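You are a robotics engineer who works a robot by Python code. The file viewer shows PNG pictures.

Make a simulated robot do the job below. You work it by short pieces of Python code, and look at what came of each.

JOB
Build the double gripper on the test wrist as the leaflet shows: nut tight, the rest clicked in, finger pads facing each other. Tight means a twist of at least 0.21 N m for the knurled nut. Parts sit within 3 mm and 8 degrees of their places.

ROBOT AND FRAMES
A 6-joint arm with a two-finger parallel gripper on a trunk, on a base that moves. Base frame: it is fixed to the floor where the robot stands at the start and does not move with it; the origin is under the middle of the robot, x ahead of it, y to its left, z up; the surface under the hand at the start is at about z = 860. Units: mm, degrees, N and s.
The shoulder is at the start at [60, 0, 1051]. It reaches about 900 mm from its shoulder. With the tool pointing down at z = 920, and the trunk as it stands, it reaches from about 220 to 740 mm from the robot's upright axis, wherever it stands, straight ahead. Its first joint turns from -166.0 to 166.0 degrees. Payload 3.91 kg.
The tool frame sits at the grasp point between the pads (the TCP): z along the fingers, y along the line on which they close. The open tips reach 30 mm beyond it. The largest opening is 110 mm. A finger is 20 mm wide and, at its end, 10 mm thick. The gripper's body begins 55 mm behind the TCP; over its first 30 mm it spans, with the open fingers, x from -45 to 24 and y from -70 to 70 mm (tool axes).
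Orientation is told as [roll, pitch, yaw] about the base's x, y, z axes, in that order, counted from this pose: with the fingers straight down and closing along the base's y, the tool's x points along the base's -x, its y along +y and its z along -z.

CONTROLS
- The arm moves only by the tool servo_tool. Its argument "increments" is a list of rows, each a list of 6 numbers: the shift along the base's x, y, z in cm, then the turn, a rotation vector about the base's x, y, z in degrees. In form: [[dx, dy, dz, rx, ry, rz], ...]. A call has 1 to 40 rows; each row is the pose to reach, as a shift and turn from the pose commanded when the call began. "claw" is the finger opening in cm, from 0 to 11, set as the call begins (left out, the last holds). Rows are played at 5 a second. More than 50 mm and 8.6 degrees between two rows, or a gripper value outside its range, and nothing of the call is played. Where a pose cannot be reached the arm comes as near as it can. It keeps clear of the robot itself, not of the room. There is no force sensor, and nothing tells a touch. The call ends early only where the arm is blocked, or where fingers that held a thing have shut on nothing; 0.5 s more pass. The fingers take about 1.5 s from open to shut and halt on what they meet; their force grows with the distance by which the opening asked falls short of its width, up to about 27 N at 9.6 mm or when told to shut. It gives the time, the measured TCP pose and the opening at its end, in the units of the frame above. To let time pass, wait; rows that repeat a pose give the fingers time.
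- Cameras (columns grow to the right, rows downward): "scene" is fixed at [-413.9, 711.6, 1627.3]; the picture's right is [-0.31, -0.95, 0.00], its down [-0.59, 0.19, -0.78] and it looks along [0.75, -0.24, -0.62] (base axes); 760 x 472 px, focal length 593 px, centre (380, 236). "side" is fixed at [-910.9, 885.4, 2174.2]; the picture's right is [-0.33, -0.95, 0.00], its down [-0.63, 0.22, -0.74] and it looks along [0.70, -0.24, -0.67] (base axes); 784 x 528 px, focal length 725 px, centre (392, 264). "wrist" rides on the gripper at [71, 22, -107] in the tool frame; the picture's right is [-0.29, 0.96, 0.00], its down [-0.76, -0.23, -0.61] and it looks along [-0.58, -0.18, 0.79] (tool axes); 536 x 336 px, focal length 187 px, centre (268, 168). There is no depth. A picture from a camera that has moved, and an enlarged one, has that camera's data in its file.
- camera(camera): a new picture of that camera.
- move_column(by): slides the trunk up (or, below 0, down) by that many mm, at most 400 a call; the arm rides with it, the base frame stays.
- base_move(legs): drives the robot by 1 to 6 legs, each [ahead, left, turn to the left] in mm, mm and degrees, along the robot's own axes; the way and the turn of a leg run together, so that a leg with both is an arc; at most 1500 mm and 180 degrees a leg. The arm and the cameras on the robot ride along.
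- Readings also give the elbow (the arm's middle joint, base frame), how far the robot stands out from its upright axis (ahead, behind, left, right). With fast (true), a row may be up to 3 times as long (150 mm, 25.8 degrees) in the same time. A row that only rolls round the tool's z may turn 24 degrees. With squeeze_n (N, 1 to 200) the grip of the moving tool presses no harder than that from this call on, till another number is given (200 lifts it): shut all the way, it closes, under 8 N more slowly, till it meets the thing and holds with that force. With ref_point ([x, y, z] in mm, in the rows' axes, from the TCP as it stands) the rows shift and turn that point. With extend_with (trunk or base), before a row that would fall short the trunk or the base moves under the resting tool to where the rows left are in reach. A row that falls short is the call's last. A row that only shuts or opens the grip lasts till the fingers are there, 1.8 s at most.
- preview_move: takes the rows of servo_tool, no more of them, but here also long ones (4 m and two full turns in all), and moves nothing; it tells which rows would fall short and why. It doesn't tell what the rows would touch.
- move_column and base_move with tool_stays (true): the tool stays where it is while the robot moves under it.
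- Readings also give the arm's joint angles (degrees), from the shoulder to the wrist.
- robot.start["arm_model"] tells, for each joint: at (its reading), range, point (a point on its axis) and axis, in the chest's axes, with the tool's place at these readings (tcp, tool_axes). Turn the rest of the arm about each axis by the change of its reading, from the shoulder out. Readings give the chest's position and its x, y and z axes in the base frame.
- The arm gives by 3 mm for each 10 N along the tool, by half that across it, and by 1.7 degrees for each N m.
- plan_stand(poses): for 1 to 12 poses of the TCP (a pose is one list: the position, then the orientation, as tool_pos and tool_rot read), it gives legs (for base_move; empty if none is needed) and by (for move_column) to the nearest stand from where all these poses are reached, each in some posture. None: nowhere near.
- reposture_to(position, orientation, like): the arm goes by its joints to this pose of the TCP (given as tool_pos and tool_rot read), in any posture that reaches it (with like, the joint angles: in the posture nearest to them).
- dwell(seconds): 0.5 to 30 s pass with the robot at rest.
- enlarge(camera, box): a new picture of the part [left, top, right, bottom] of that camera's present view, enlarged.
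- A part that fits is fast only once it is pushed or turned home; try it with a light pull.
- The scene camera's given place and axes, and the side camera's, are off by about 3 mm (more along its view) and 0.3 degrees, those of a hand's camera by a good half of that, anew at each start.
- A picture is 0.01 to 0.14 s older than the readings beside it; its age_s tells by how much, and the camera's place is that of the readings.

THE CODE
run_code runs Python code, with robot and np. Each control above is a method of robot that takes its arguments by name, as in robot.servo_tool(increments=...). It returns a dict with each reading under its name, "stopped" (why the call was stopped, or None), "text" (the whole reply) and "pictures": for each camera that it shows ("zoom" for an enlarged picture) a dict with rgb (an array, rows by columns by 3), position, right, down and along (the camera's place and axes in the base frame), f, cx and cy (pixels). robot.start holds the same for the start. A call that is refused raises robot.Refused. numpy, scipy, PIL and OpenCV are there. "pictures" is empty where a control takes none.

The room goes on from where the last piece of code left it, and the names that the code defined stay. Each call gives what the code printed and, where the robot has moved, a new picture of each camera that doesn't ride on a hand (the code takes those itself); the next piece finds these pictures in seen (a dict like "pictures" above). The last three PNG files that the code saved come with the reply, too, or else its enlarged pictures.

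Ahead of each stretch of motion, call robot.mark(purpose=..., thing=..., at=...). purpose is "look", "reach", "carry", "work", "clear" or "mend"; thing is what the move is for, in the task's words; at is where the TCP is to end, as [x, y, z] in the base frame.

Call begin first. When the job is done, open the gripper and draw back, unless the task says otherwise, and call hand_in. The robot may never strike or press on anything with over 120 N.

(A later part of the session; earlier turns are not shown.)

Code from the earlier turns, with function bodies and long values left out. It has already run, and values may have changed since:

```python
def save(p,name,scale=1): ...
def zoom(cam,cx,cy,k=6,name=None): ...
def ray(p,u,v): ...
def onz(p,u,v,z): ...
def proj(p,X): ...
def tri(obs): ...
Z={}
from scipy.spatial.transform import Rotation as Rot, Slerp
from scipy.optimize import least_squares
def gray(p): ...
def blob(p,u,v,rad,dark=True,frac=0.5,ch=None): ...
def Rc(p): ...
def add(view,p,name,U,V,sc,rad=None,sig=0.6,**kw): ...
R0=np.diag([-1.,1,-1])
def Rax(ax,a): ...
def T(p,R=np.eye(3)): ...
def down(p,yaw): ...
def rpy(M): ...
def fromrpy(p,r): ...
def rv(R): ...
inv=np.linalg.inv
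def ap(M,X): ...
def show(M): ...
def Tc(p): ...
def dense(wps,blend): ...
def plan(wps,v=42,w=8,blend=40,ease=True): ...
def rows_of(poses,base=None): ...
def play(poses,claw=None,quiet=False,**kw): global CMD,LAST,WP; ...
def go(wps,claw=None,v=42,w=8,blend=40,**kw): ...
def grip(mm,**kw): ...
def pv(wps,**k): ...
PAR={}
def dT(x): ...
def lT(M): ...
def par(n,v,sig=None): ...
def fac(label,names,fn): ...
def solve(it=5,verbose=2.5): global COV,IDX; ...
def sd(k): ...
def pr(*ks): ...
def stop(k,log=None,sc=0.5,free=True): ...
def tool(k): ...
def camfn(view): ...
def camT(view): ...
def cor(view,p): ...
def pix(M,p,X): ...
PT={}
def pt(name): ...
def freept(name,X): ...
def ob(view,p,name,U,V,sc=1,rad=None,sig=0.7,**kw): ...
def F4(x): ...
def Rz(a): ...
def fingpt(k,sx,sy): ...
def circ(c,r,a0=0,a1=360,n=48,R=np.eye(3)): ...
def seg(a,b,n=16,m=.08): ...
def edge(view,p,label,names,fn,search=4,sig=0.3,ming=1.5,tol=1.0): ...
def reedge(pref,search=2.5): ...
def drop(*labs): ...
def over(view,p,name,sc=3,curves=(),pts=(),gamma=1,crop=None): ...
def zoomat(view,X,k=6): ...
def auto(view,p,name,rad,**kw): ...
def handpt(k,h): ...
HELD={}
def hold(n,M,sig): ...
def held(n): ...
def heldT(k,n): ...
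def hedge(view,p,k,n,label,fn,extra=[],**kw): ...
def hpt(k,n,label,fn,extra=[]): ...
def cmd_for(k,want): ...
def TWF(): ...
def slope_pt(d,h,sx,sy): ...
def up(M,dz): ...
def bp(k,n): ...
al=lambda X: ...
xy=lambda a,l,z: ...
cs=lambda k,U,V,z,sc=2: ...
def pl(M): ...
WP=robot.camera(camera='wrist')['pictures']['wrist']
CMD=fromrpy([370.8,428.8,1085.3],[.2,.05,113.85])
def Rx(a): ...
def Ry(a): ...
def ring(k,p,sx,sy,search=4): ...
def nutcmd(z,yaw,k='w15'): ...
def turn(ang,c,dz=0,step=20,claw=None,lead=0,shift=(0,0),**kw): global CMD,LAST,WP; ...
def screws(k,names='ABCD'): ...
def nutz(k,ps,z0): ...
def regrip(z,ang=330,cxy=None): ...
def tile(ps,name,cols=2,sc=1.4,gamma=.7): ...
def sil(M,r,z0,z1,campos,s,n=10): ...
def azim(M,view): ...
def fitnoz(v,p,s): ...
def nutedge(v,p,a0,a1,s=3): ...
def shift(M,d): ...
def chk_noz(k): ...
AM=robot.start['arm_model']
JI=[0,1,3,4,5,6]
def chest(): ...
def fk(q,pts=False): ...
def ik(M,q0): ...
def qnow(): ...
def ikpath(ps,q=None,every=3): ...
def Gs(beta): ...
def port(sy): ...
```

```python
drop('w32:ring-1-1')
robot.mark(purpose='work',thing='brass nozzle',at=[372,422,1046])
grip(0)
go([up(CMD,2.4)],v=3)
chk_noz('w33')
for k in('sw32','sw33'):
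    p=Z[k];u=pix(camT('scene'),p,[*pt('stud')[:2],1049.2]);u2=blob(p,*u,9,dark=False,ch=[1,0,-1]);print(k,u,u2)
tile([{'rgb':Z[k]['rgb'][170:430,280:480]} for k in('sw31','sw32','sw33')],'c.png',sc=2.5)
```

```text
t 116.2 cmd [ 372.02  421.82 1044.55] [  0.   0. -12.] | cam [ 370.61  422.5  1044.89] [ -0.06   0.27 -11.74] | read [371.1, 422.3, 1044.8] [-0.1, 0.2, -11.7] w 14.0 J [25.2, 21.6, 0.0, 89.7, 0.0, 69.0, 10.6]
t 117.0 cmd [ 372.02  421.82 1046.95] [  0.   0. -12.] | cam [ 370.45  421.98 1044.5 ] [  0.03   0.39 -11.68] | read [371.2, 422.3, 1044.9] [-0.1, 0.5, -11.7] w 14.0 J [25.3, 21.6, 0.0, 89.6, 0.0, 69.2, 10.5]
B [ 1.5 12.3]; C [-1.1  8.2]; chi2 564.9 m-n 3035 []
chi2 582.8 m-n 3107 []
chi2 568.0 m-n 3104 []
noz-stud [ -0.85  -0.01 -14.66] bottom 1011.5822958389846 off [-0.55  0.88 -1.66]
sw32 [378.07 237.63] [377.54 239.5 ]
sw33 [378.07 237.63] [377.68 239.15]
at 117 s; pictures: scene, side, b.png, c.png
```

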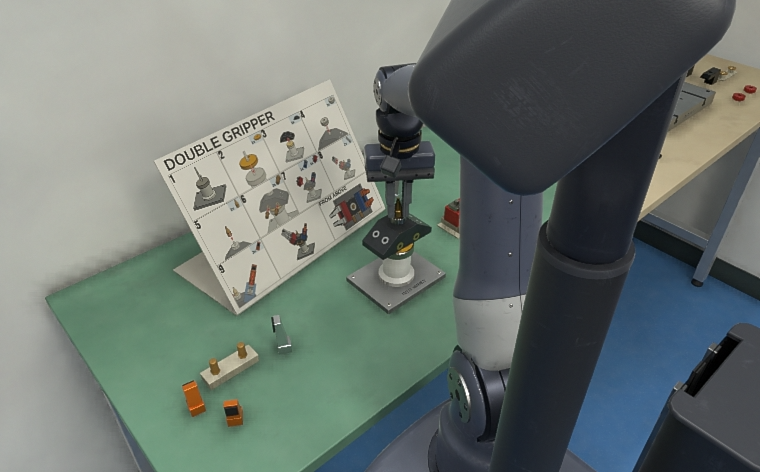

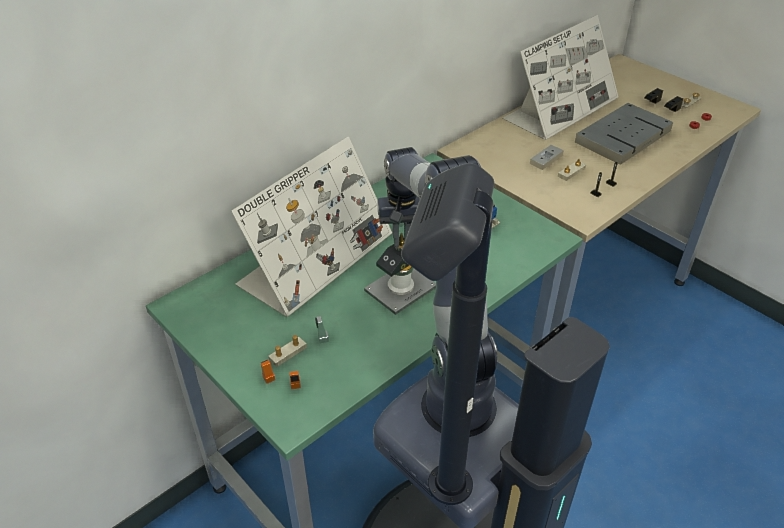

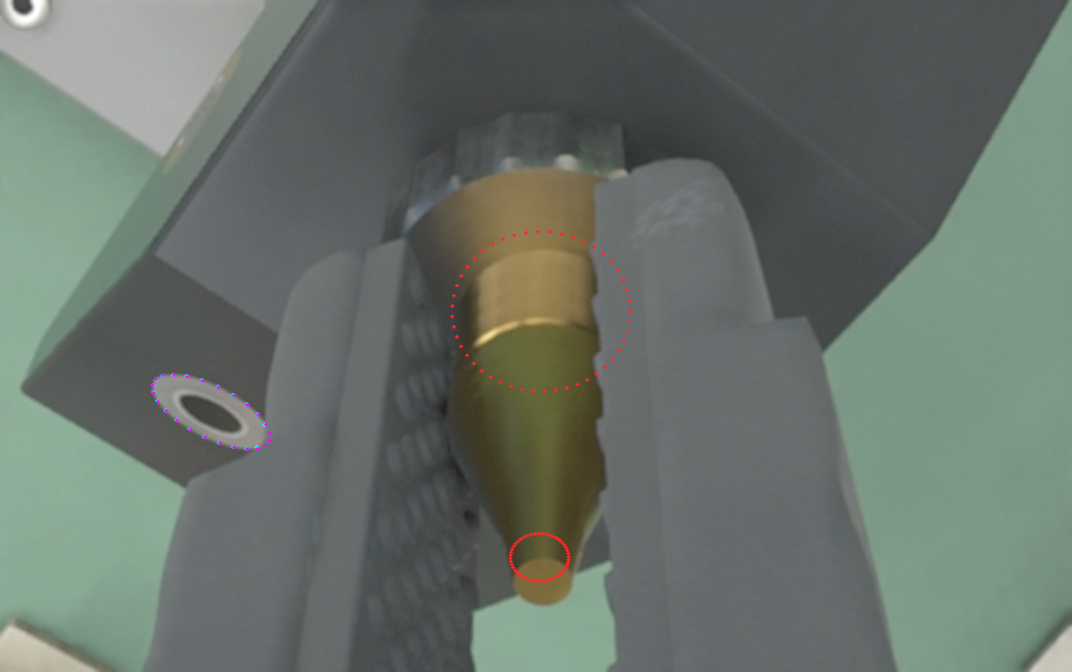

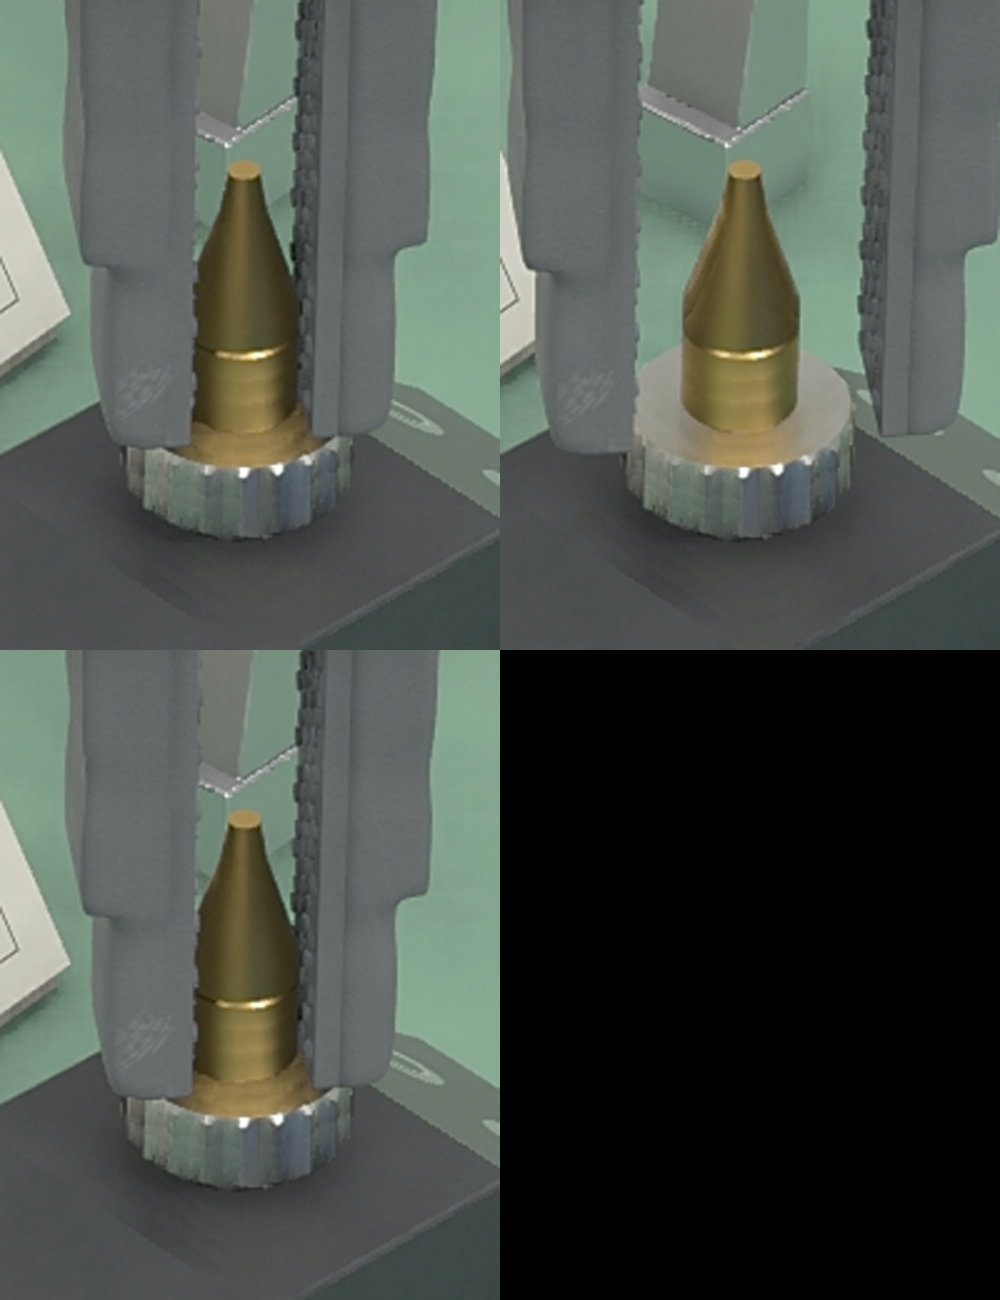

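```python
def release(d,claw,v=42,lead=2):
    play([CMD]*lead+plan([shift(CMD,d)],v=v),claw=claw)
BETA=35
G1=T([*PAR['S1'],875.8],Rz(84))@Gs(BETA)
OFS=np.array([-.5,.6,1.2])
robot.mark(purpose='clear',thing='brass nozzle',at=[372,422,1095])
release([0,0,48],30)
wps=[up(shift(G1,-OFS),110),up(shift(G1,-OFS),38)]
q=ikpath(plan(wps,blend=60));pv(wps,blend=60)
robot.mark(purpose='reach',thing='first silencer',at=[float(v) for v in G1[:3,3]])
go(wps,blend=60)
stop('w34',sc=.8);solve(2);save(WP,'a.png',2);W34=WP
Z['w34']=zoomat('w34',[*PAR['HO'][:2],885],2.4);Z['s34']=zoomat('scene',[*PAR['S1'],925],4.5)
HP=['HO11','HO1-1','HO-11','HO-1-1','S1','S2']
over('w34',Z['w34'],'b.png',3,pts=[pt(n) for n in HP]);over('scene',Z['s34'],'c.png',1.5,pts=[pt(handpt('w34',h)) for h in('hs1','hs2','hs3','hs4','hb1','hb2')],gamma=.7)
```

```text
t 118.9 cmd [ 372.02  421.82 1094.95] [  0.   0. -12.] | cam [ 371.51  423.77 1095.8 ] [ -0.12  -0.12 -11.71] | read [370.9, 422.8, 1096.8] [-0.2, -0.1, -11.6] w 30.0 J [25.2, 18.4, 0.0, 84.4, -0.1, 77.1, 10.6]
0 [ 512.  246. 1093.] [24. 19. 85. -1. 77. 10.] 0.0 wrist [ 516.  246. 1298.]
3 [ 518.  326. 1077.] [10. 20. 86. -5. 81.  5.] 0.0 wrist [ 549.  339. 1279.]
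6 [ 524.  412. 1060.] [-5. 25. 84. -8. 87. -0.] 0.0 wrist [ 576.  446. 1256.]
9 [ 530.  498. 1044.] [-18.  33.  78. -11.  93.  -8.] 0.0 wrist [ 594.  560. 1229.]
12 [ 537.  582. 1026.] [-30.  42.  68. -13. 100. -19.] 0.0 wrist [ 599.  672. 1199.]
15 [539. 619. 961.] [-34.  51.  65. -14.  96. -23.] 0.0 wrist [ 598.  721. 1129.]
16 [539. 619. 948.] [-34.  52.  66. -14.  94. -22.] 0.0 wrist [ 598.  721. 1116.]
max joint step 5.0
17 every row is in reach
t 123.2 cmd [240.92 784.58 948.32] [ 0. 35. 84.] | cam [239.99 786.1  949.36] [-0.1  35.08 83.81] | read [240.3, 785.9, 949.6] [-0.1, 35.1, 84.0] w 30.0 J [-34.4, 51.9, 0.0, 65.5, -14.4, 94.8, -22.4]
chi2 573.7 m-n 3116 []
at 123 s; pictures: scene, side, a.png, b.png, c.png
```

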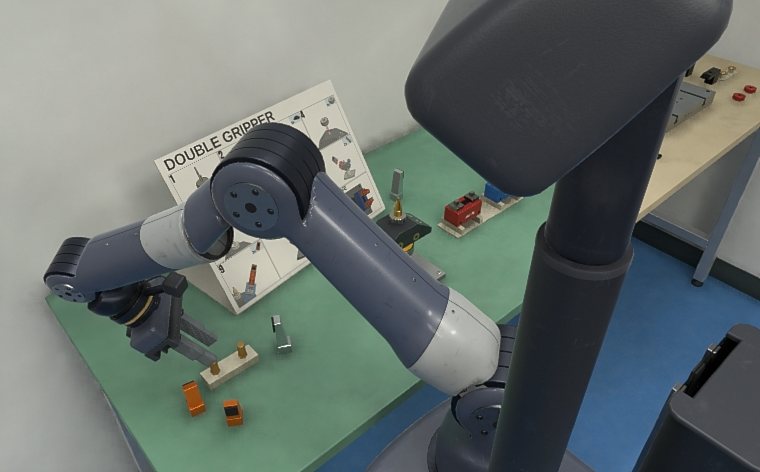

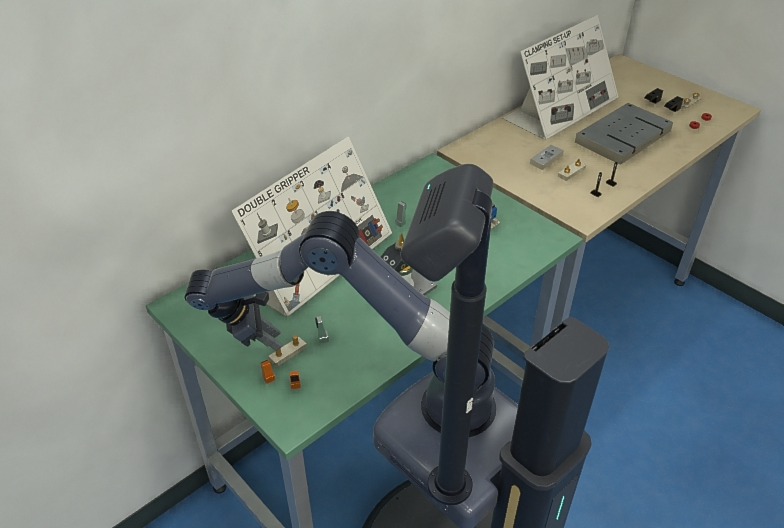

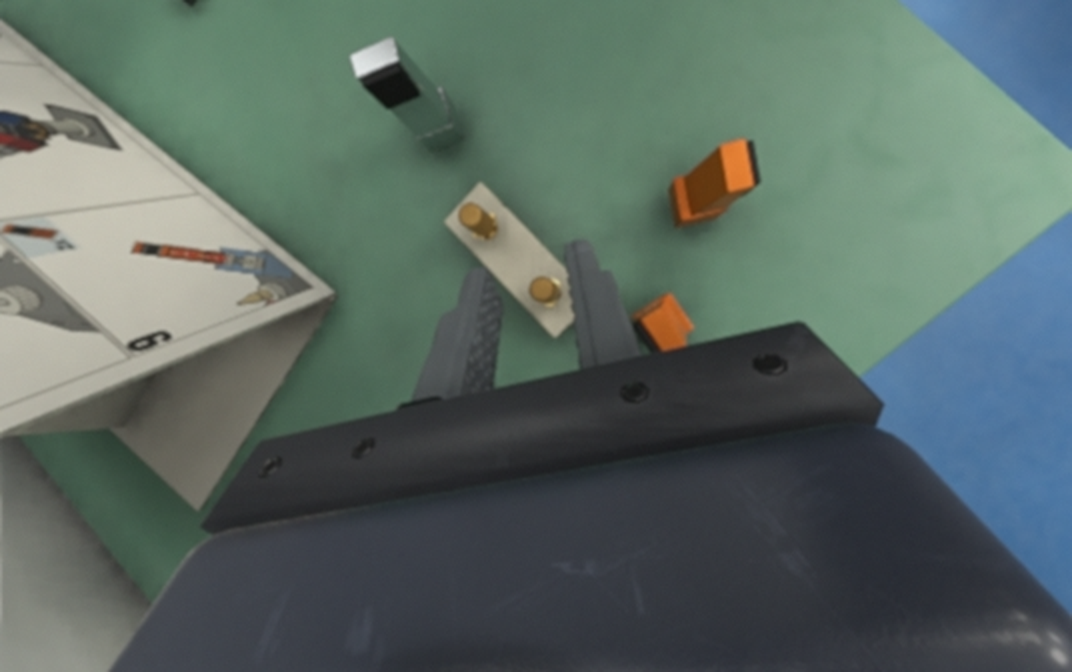

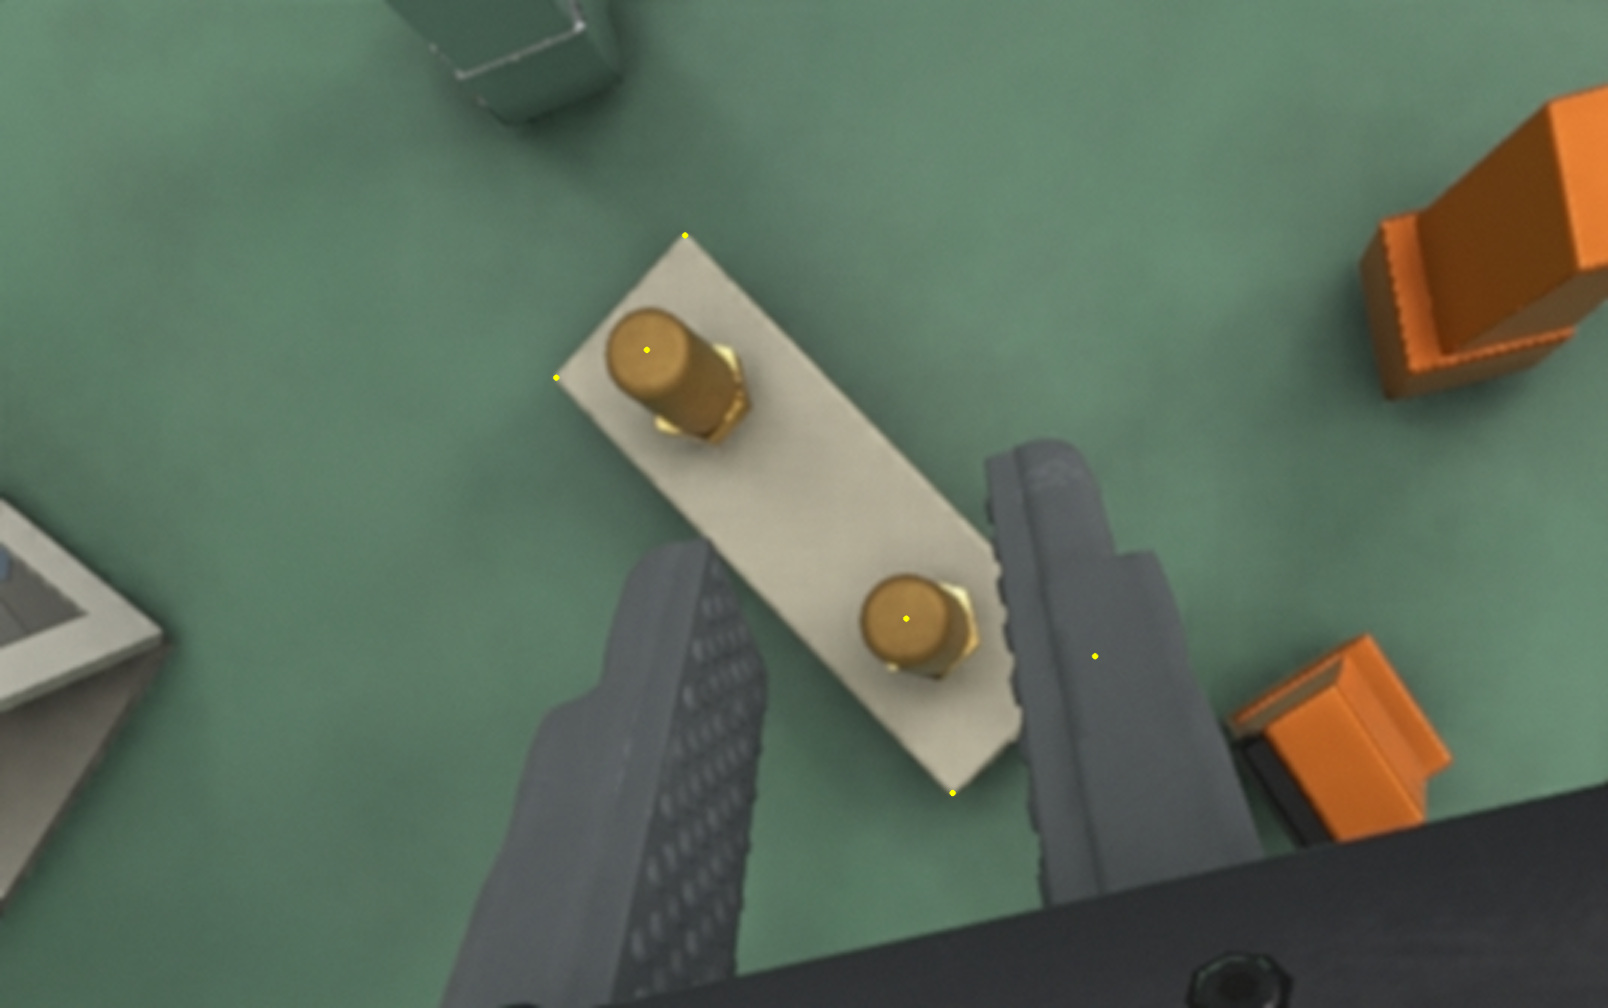

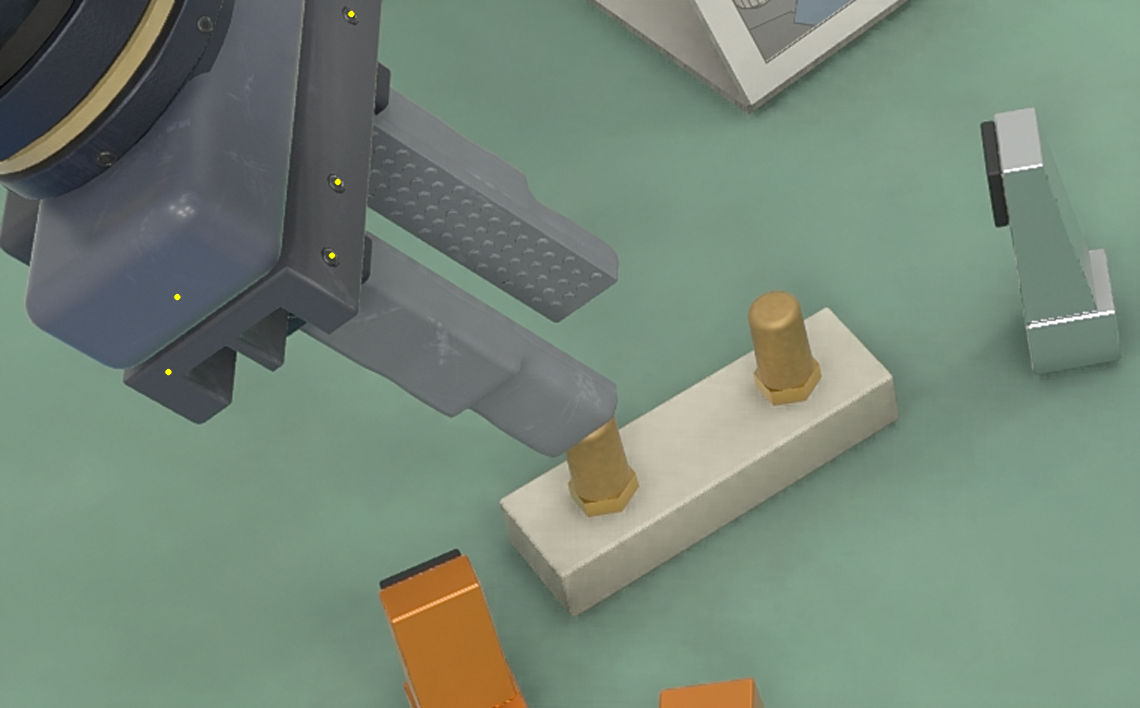

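```python
for n,U,V in[('HO-1-1',686,234),('HO1-1',556,378),('HO11',952,794),('S1',905.5,619),('S2',646.5,350.5)]: ob('w34',Z['w34'],n,U,V,3,sig=.7)
for h,U,V in(('hs1',330.5,256.5),('hs2',336.5,182.5)): ob('scene',Z['s34'],handpt('w34',h),U,V,1.5,sig=1)
solve(2);pr('w34','S1')
Z['w34_g']=zoom('wrist',205,50,4.5);Z['w34_o']=zoom('wrist',345,122,2.8);Z['w34_s']=zoomat('w34',pt('S1'),6)
tg=cmd_for('w34',T([*PAR['S1'],875.8],Rz(84))@Gs(BETA));tg[:3,:3]=CMD[:3,:3]
go([up(tg,25),tg],v=15,blend=8)
grip(0)
stop('w35',sc=.8);solve(2)
Z['w35']=zoomat('w35',[*PAR['HO'][:2],885],2.4);Z['w35_s']=zoomat('w35',pt('S1'),6);Z['s35']=zoomat('scene',[*PAR['S1'],925],4.5)
def hexpts(z,r=7.6,n=6): 
    return np.vstack([seg(circ([0,0,z],r,n=6)[i],circ([0,0,z],r,n=6)[(i+1)%6],n,0) for i in range(6)])
SF=T([*PAR['S1'],875.8],Rz(84));cv=[ap(SF,circ([0,0,25.3],6)),ap(SF,hexpts(4.5)),ap(SF,hexpts(0))]
over('w35',Z['w35'],'a.png',2,pts=[pt(n) for n in HP]);over('w35',Z['w35_s'],'b.png',2,cv,gamma=.7);over('scene',Z['s35'],'c.png',1.5,cv,pts=[pt(handpt('w35',h)) for h in('hs1','hs2','hs3','hs4')],gamma=.7)
```

```text
chi2 575.2 m-n 3130 []
w34 [-0.49  0.92 -1.82  0.07  0.12  0.07] +- [0.24 0.22 0.27 0.06 0.06 0.06]
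S1 [239.14 772.66] +- [0.24 0.24]
t 124.6 cmd [241.22 783.68 910.31] [ 0. 35. 84.] | cam [240.46 784.37 911.76] [-0.08 35.12 83.97] | read [240.4, 786.2, 912.0] [-0.2, 35.2, 83.9] w 30.0 J [-34.3, 55.3, 0.0, 66.6, -14.4, 90.5, -21.4]
t 125.3 cmd [241.22 783.68 910.31] [ 0. 35. 84.] | cam [240.41 784.48 911.96] [-0.06 35.21 83.98] | read [240.5, 786.3, 912.2] [-0.2, 35.3, 83.9] w 11.5 J [-34.3, 55.3, 0.0, 66.5, -14.4, 90.6, -21.4]
chi2 583.1 m-n 3142 []
at 125 s; pictures: scene, side, a.png, b.png, c.png
```

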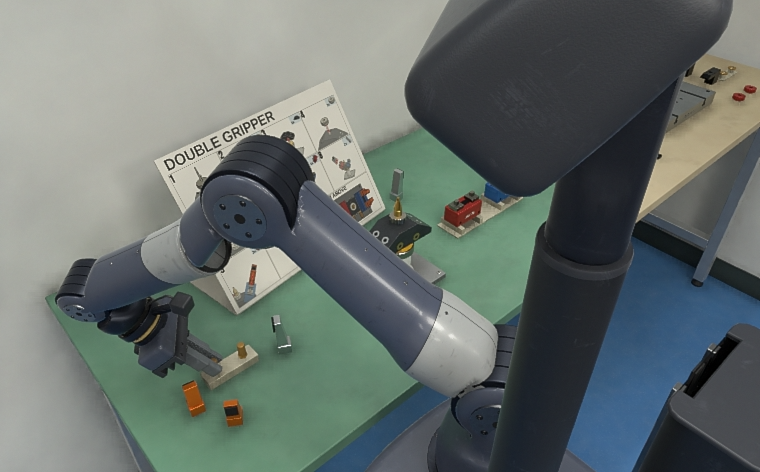

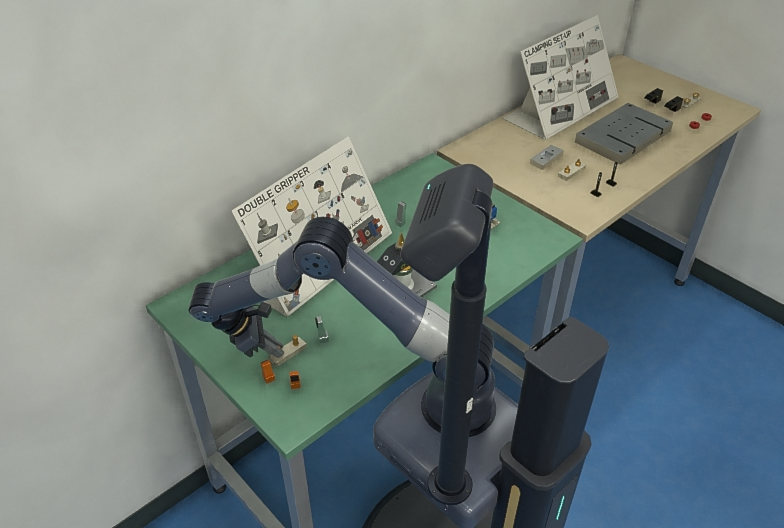

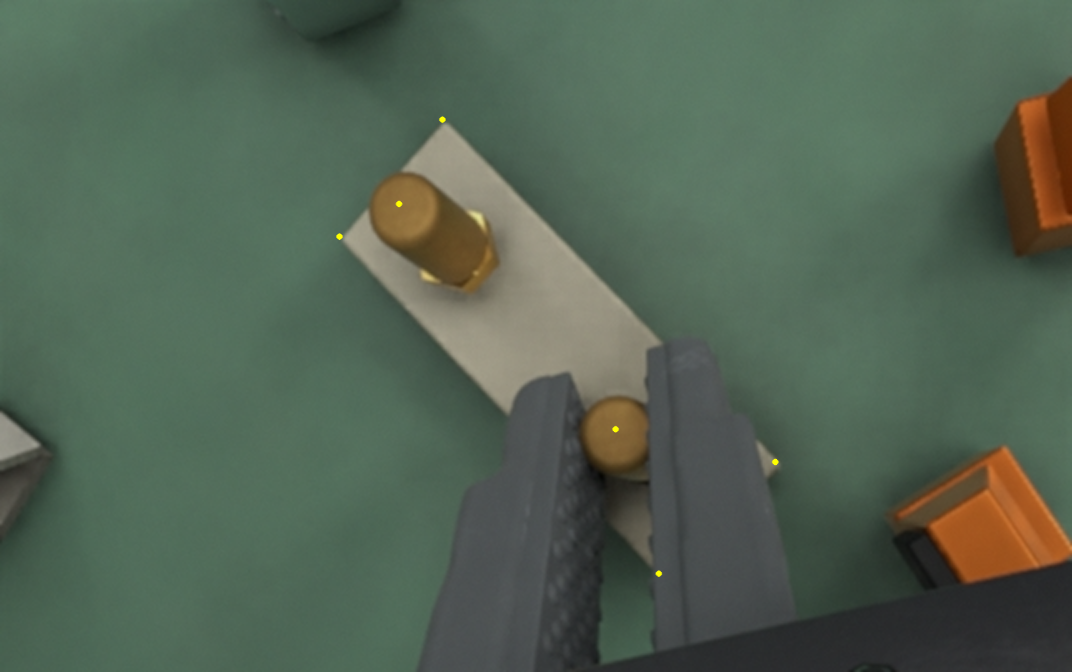

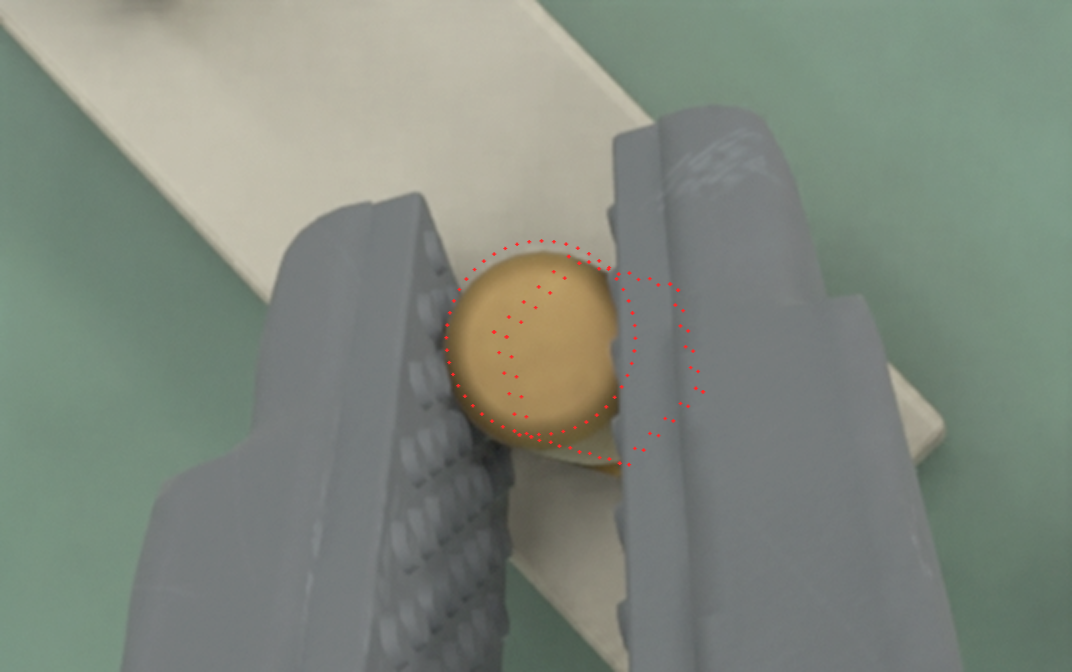

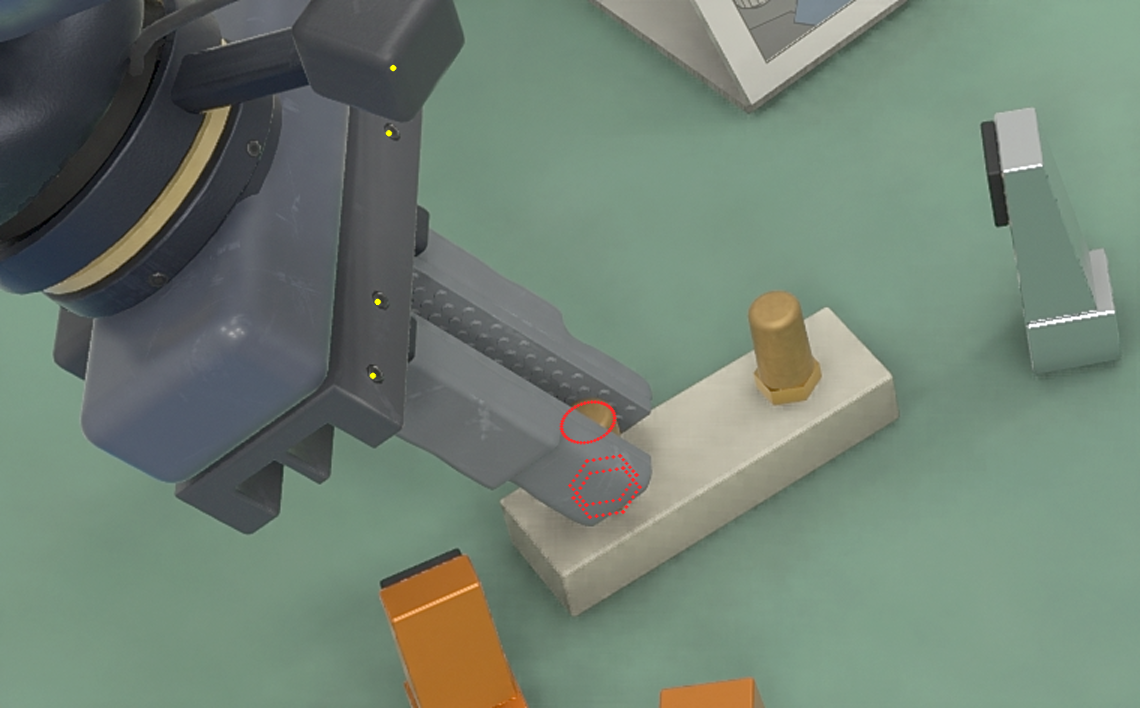

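```python
for n,U,V in[('HO-1-1',445,122),('HO1-1',342,239),('S2',402,207)]: ob('w35',Z['w35'],n,U,V,2,sig=.7)
for h,U,V in(('hs1',375,374),('hs2',380,300.5),('hs3',391.5,131.5)): ob('scene',Z['s35'],handpt('w35',h),U,V,1.5,sig=1)
solve(2)
par('sr',[6,25.3],[.5,.3])
def take_sil(k,n,S_,p):
    hold(n,inv(tool(k))@T([*PAR[S_],875.8],Rz(84)),[2,2,2,2,2,.01])
    nm,f=heldT(k,n);fac(n+' z',nm+[S_,'HO'],lambda x,h,d,z,f=f:np.r_[(f(x,h)[:3,3]-np.r_[d,z[2]])/[.4,.4,.2],f(x,h)[:2,2]/.01])
    fac(n+' centred',[n],lambda h:ap(HELD[n]@dT(h),[[0,0,8],[0,0,25]])[:,1]/.1)
    solve(2)
    for s in(6,2.5):
        hedge(k,p,k,n,'end',lambda r:circ([0,0,r[1]],r[0],150,250,20),['sr'],search=s)
        hedge(k,p,k,n,'end2',lambda r:circ([0,0,r[1]],r[0],-30,-5,8),['sr'],search=s)
        solve(2)
    print(lT(inv(Gs(BETA))@inv(held(n))),lT(Gs(BETA)@held(n)))
for s in(4,2):
    edge('w34',Z['w34_s'],'s1end',['S1','HO','sr'],lambda x,h,r:ap(T(np.r_[x,h[2]],Rz(84)),circ([0,0,r[1]],r[0],185,350,24)),search=s);solve(2)
take_sil('w35','Hs1','S1',Z['w35_s']);pr('sr','w35','Hs1')
SF=tool('w35')@held('Hs1');over('w35',Z['w35_s'],'b.png',2,[ap(SF,hexpts(4.5)),ap(SF,hexpts(0))],gamma=.7)
def mid(A,B,u,p): return T(p,Slerp([0,1],Rot.from_matrix([A[:3,:3],B[:3,:3]]))(u).as_matrix())
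pre=lambda d,sy,n:shift(port(sy)@T([0,0,d])@inv(held(n)),-OFS)
wps=[up(CMD,75),mid(CMD,pre(55,1,'Hs1'),.5,xy(490,420,1060)),pre(55,1,'Hs1'),pre(22,1,'Hs1')]
ps=plan(wps,blend=[35,90,20]);q=ikpath(ps,every=2);pv(wps,blend=[35,90,20])
```

```text
chi2 585.1 m-n 3154 []
chi2 618.3 m-n 3177 []
chi2 589.3 m-n 3177 []
chi2 589.6 m-n 3184 []
chi2 608.0 m-n 3206 [('w35:w35Hs1end', np.float64(2.7))]
chi2 597.3 m-n 3212 []
[ 1.03  0.11 -0.45  0.19  0.09  0.1 ] [ 0.64  0.03 -0.98  0.21 -0.09 -0.03]
sr [ 6.18 25.46] +- [0.03 0.27]
w35 [ 0.    0.66 -2.17  0.11  0.22  0.04] +- [0.21 0.21 0.24 0.06 0.06 0.06]
Hs1 [ 0.15 -0.21 -0.34  0.09  0.12 -0.  ] +- [0.25 0.12 0.36 0.32 0.48 0.01]
0 [539. 618. 926.] [-34.  54.  66. -14.  92. -22.] 0.0 wrist [ 598.  720. 1094.]
2 [535. 602. 988.] [-33.  46.  69. -14.  95. -22.] 0.0 wrist [ 589.  699. 1161.]
4 [ 522.  548. 1012.] [-27.  32.  84. -14.  81. -18.] 0.0 wrist [ 548.  617. 1203.]
6 [ 507.  490. 1033.] [-19.  19.  97. -14.  67. -16.] 0.0 wrist [ 500.  535. 1233.]
8 [ 489.  434. 1044.] [ -9.   7. 108. -11.  53. -17.] 0.0 wrist [ 445.  459. 1242.]
10 [ 467.  383. 1038.] [  4.  -1. 120.  -2.  37. -27.] 0.0 wrist [ 384.  392. 1226.]
12 [ 440.  333. 1019.] [ 23.  -4. 131.  33.  24. -65.] 0.0 wrist [ 321.  334. 1186.]
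14 [411. 285. 996.] [  47.    2.  139.   86.   33. -127.] 0.0 wrist [ 261.  283. 1135.]
16 [413. 253. 981.] [  57.   14.  139.  102.   44. -147.] 0.0 wrist [ 245.  254. 1099.]
17 [426. 253. 981.] [  53.   15.  138.  105.   42. -147.] 0.0 wrist [ 258.  254. 1099.]
max joint step 34.8
18 every row is in reach
at 125 s; pictures: scene, side, b.png
```

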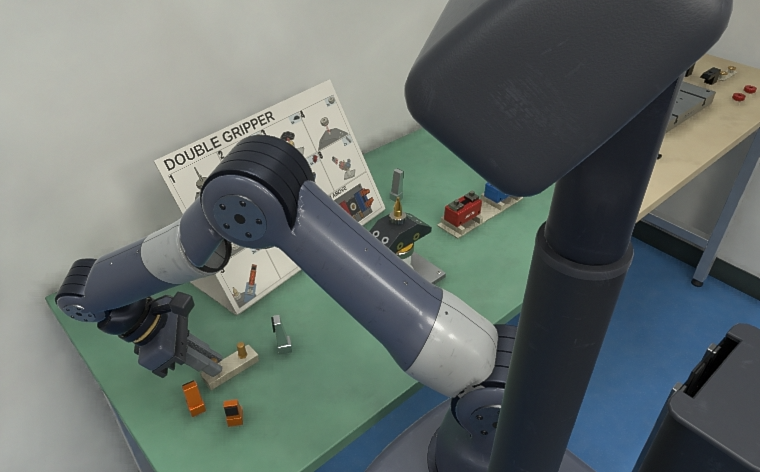

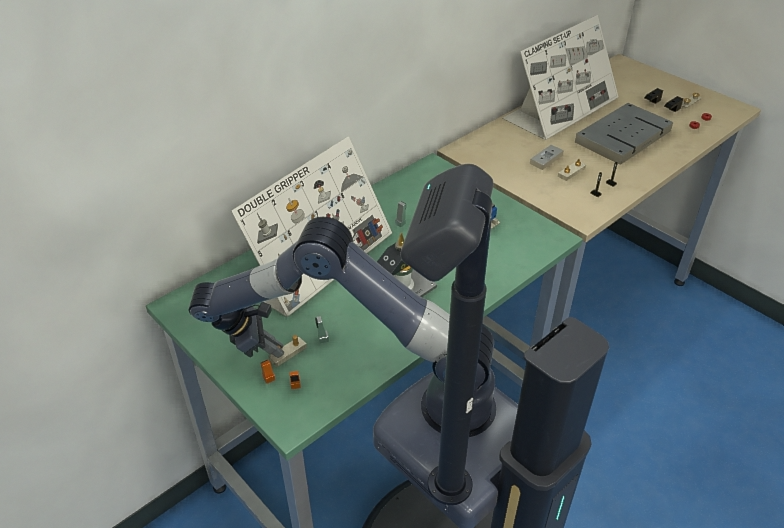

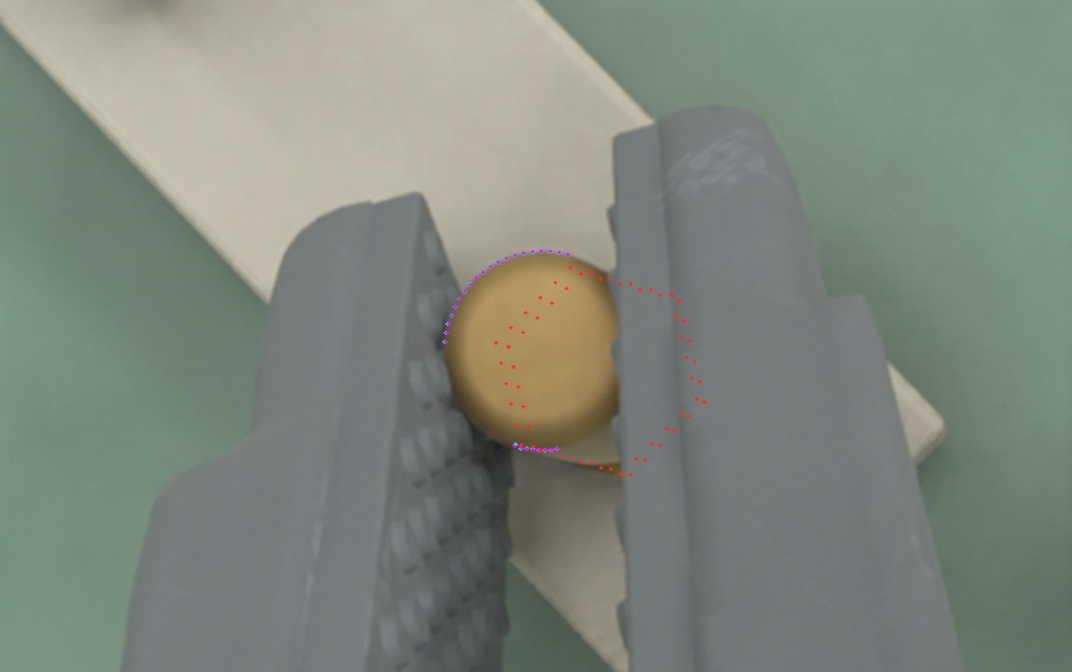

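```python
robot.mark(purpose='carry',thing='first silencer',at=[float(v) for v in pre(0,1,'Hs1')[:3,3]])
wps=[up(CMD,75),mid(CMD,pre(40,1,'Hs1'),.5,xy(490,420,1050)),pre(42,1,'Hs1'),pre(19,1,'Hs1')]
go(wps,blend=[35,90,20],v=[24,42,20,12])
stop('w36',sc=1.2);solve(2);save(WP,'a.png',2);W36=WP
Z['w36']=zoom('wrist',268,125,1.9);Z['w36_s']=zoomat('w36',ap(tool('w36')@held('Hs1'),[0,0,27]),6);Z['s36']=zoomat('scene',pt('Kp1'),6)
SF=tool('w36')@held('Hs1');cv=[ap(SF,circ([0,0,25.4],6.2)),ap(SF,hexpts(4.5)),ap(SF,hexpts(0))]
KP=[n for n in PT if n[0]=='K']
over('w36',Z['w36'],'b.png',3,cv,pts=[pt(n) for n in ['Kp1','Kp-1','Kb-11','Kb-1-1','Ke-11','Ke-1-1','Kt-11','Kt-1-1','A','B','C','D']],gamma=.7);over('scene',Z['s36'],'c.png',2,cv,gamma=.7)
```

```text
t 131.1 cmd [288.83 405.93 981.37] [ -0.04 -54.91  23.79] | cam [287.96 405.89 982.83] [  0.11 -54.99  23.73] | read [288.8, 407.8, 983.7] [0.1, -55.0, 23.6] w 11.5 J [52.4, 14.3, 0.0, 137.3, 104.8, 41.9, -145.8]
chi2 605.6 m-n 3224 []
at 131 s; pictures: scene, side, a.png, b.png, c.png
```

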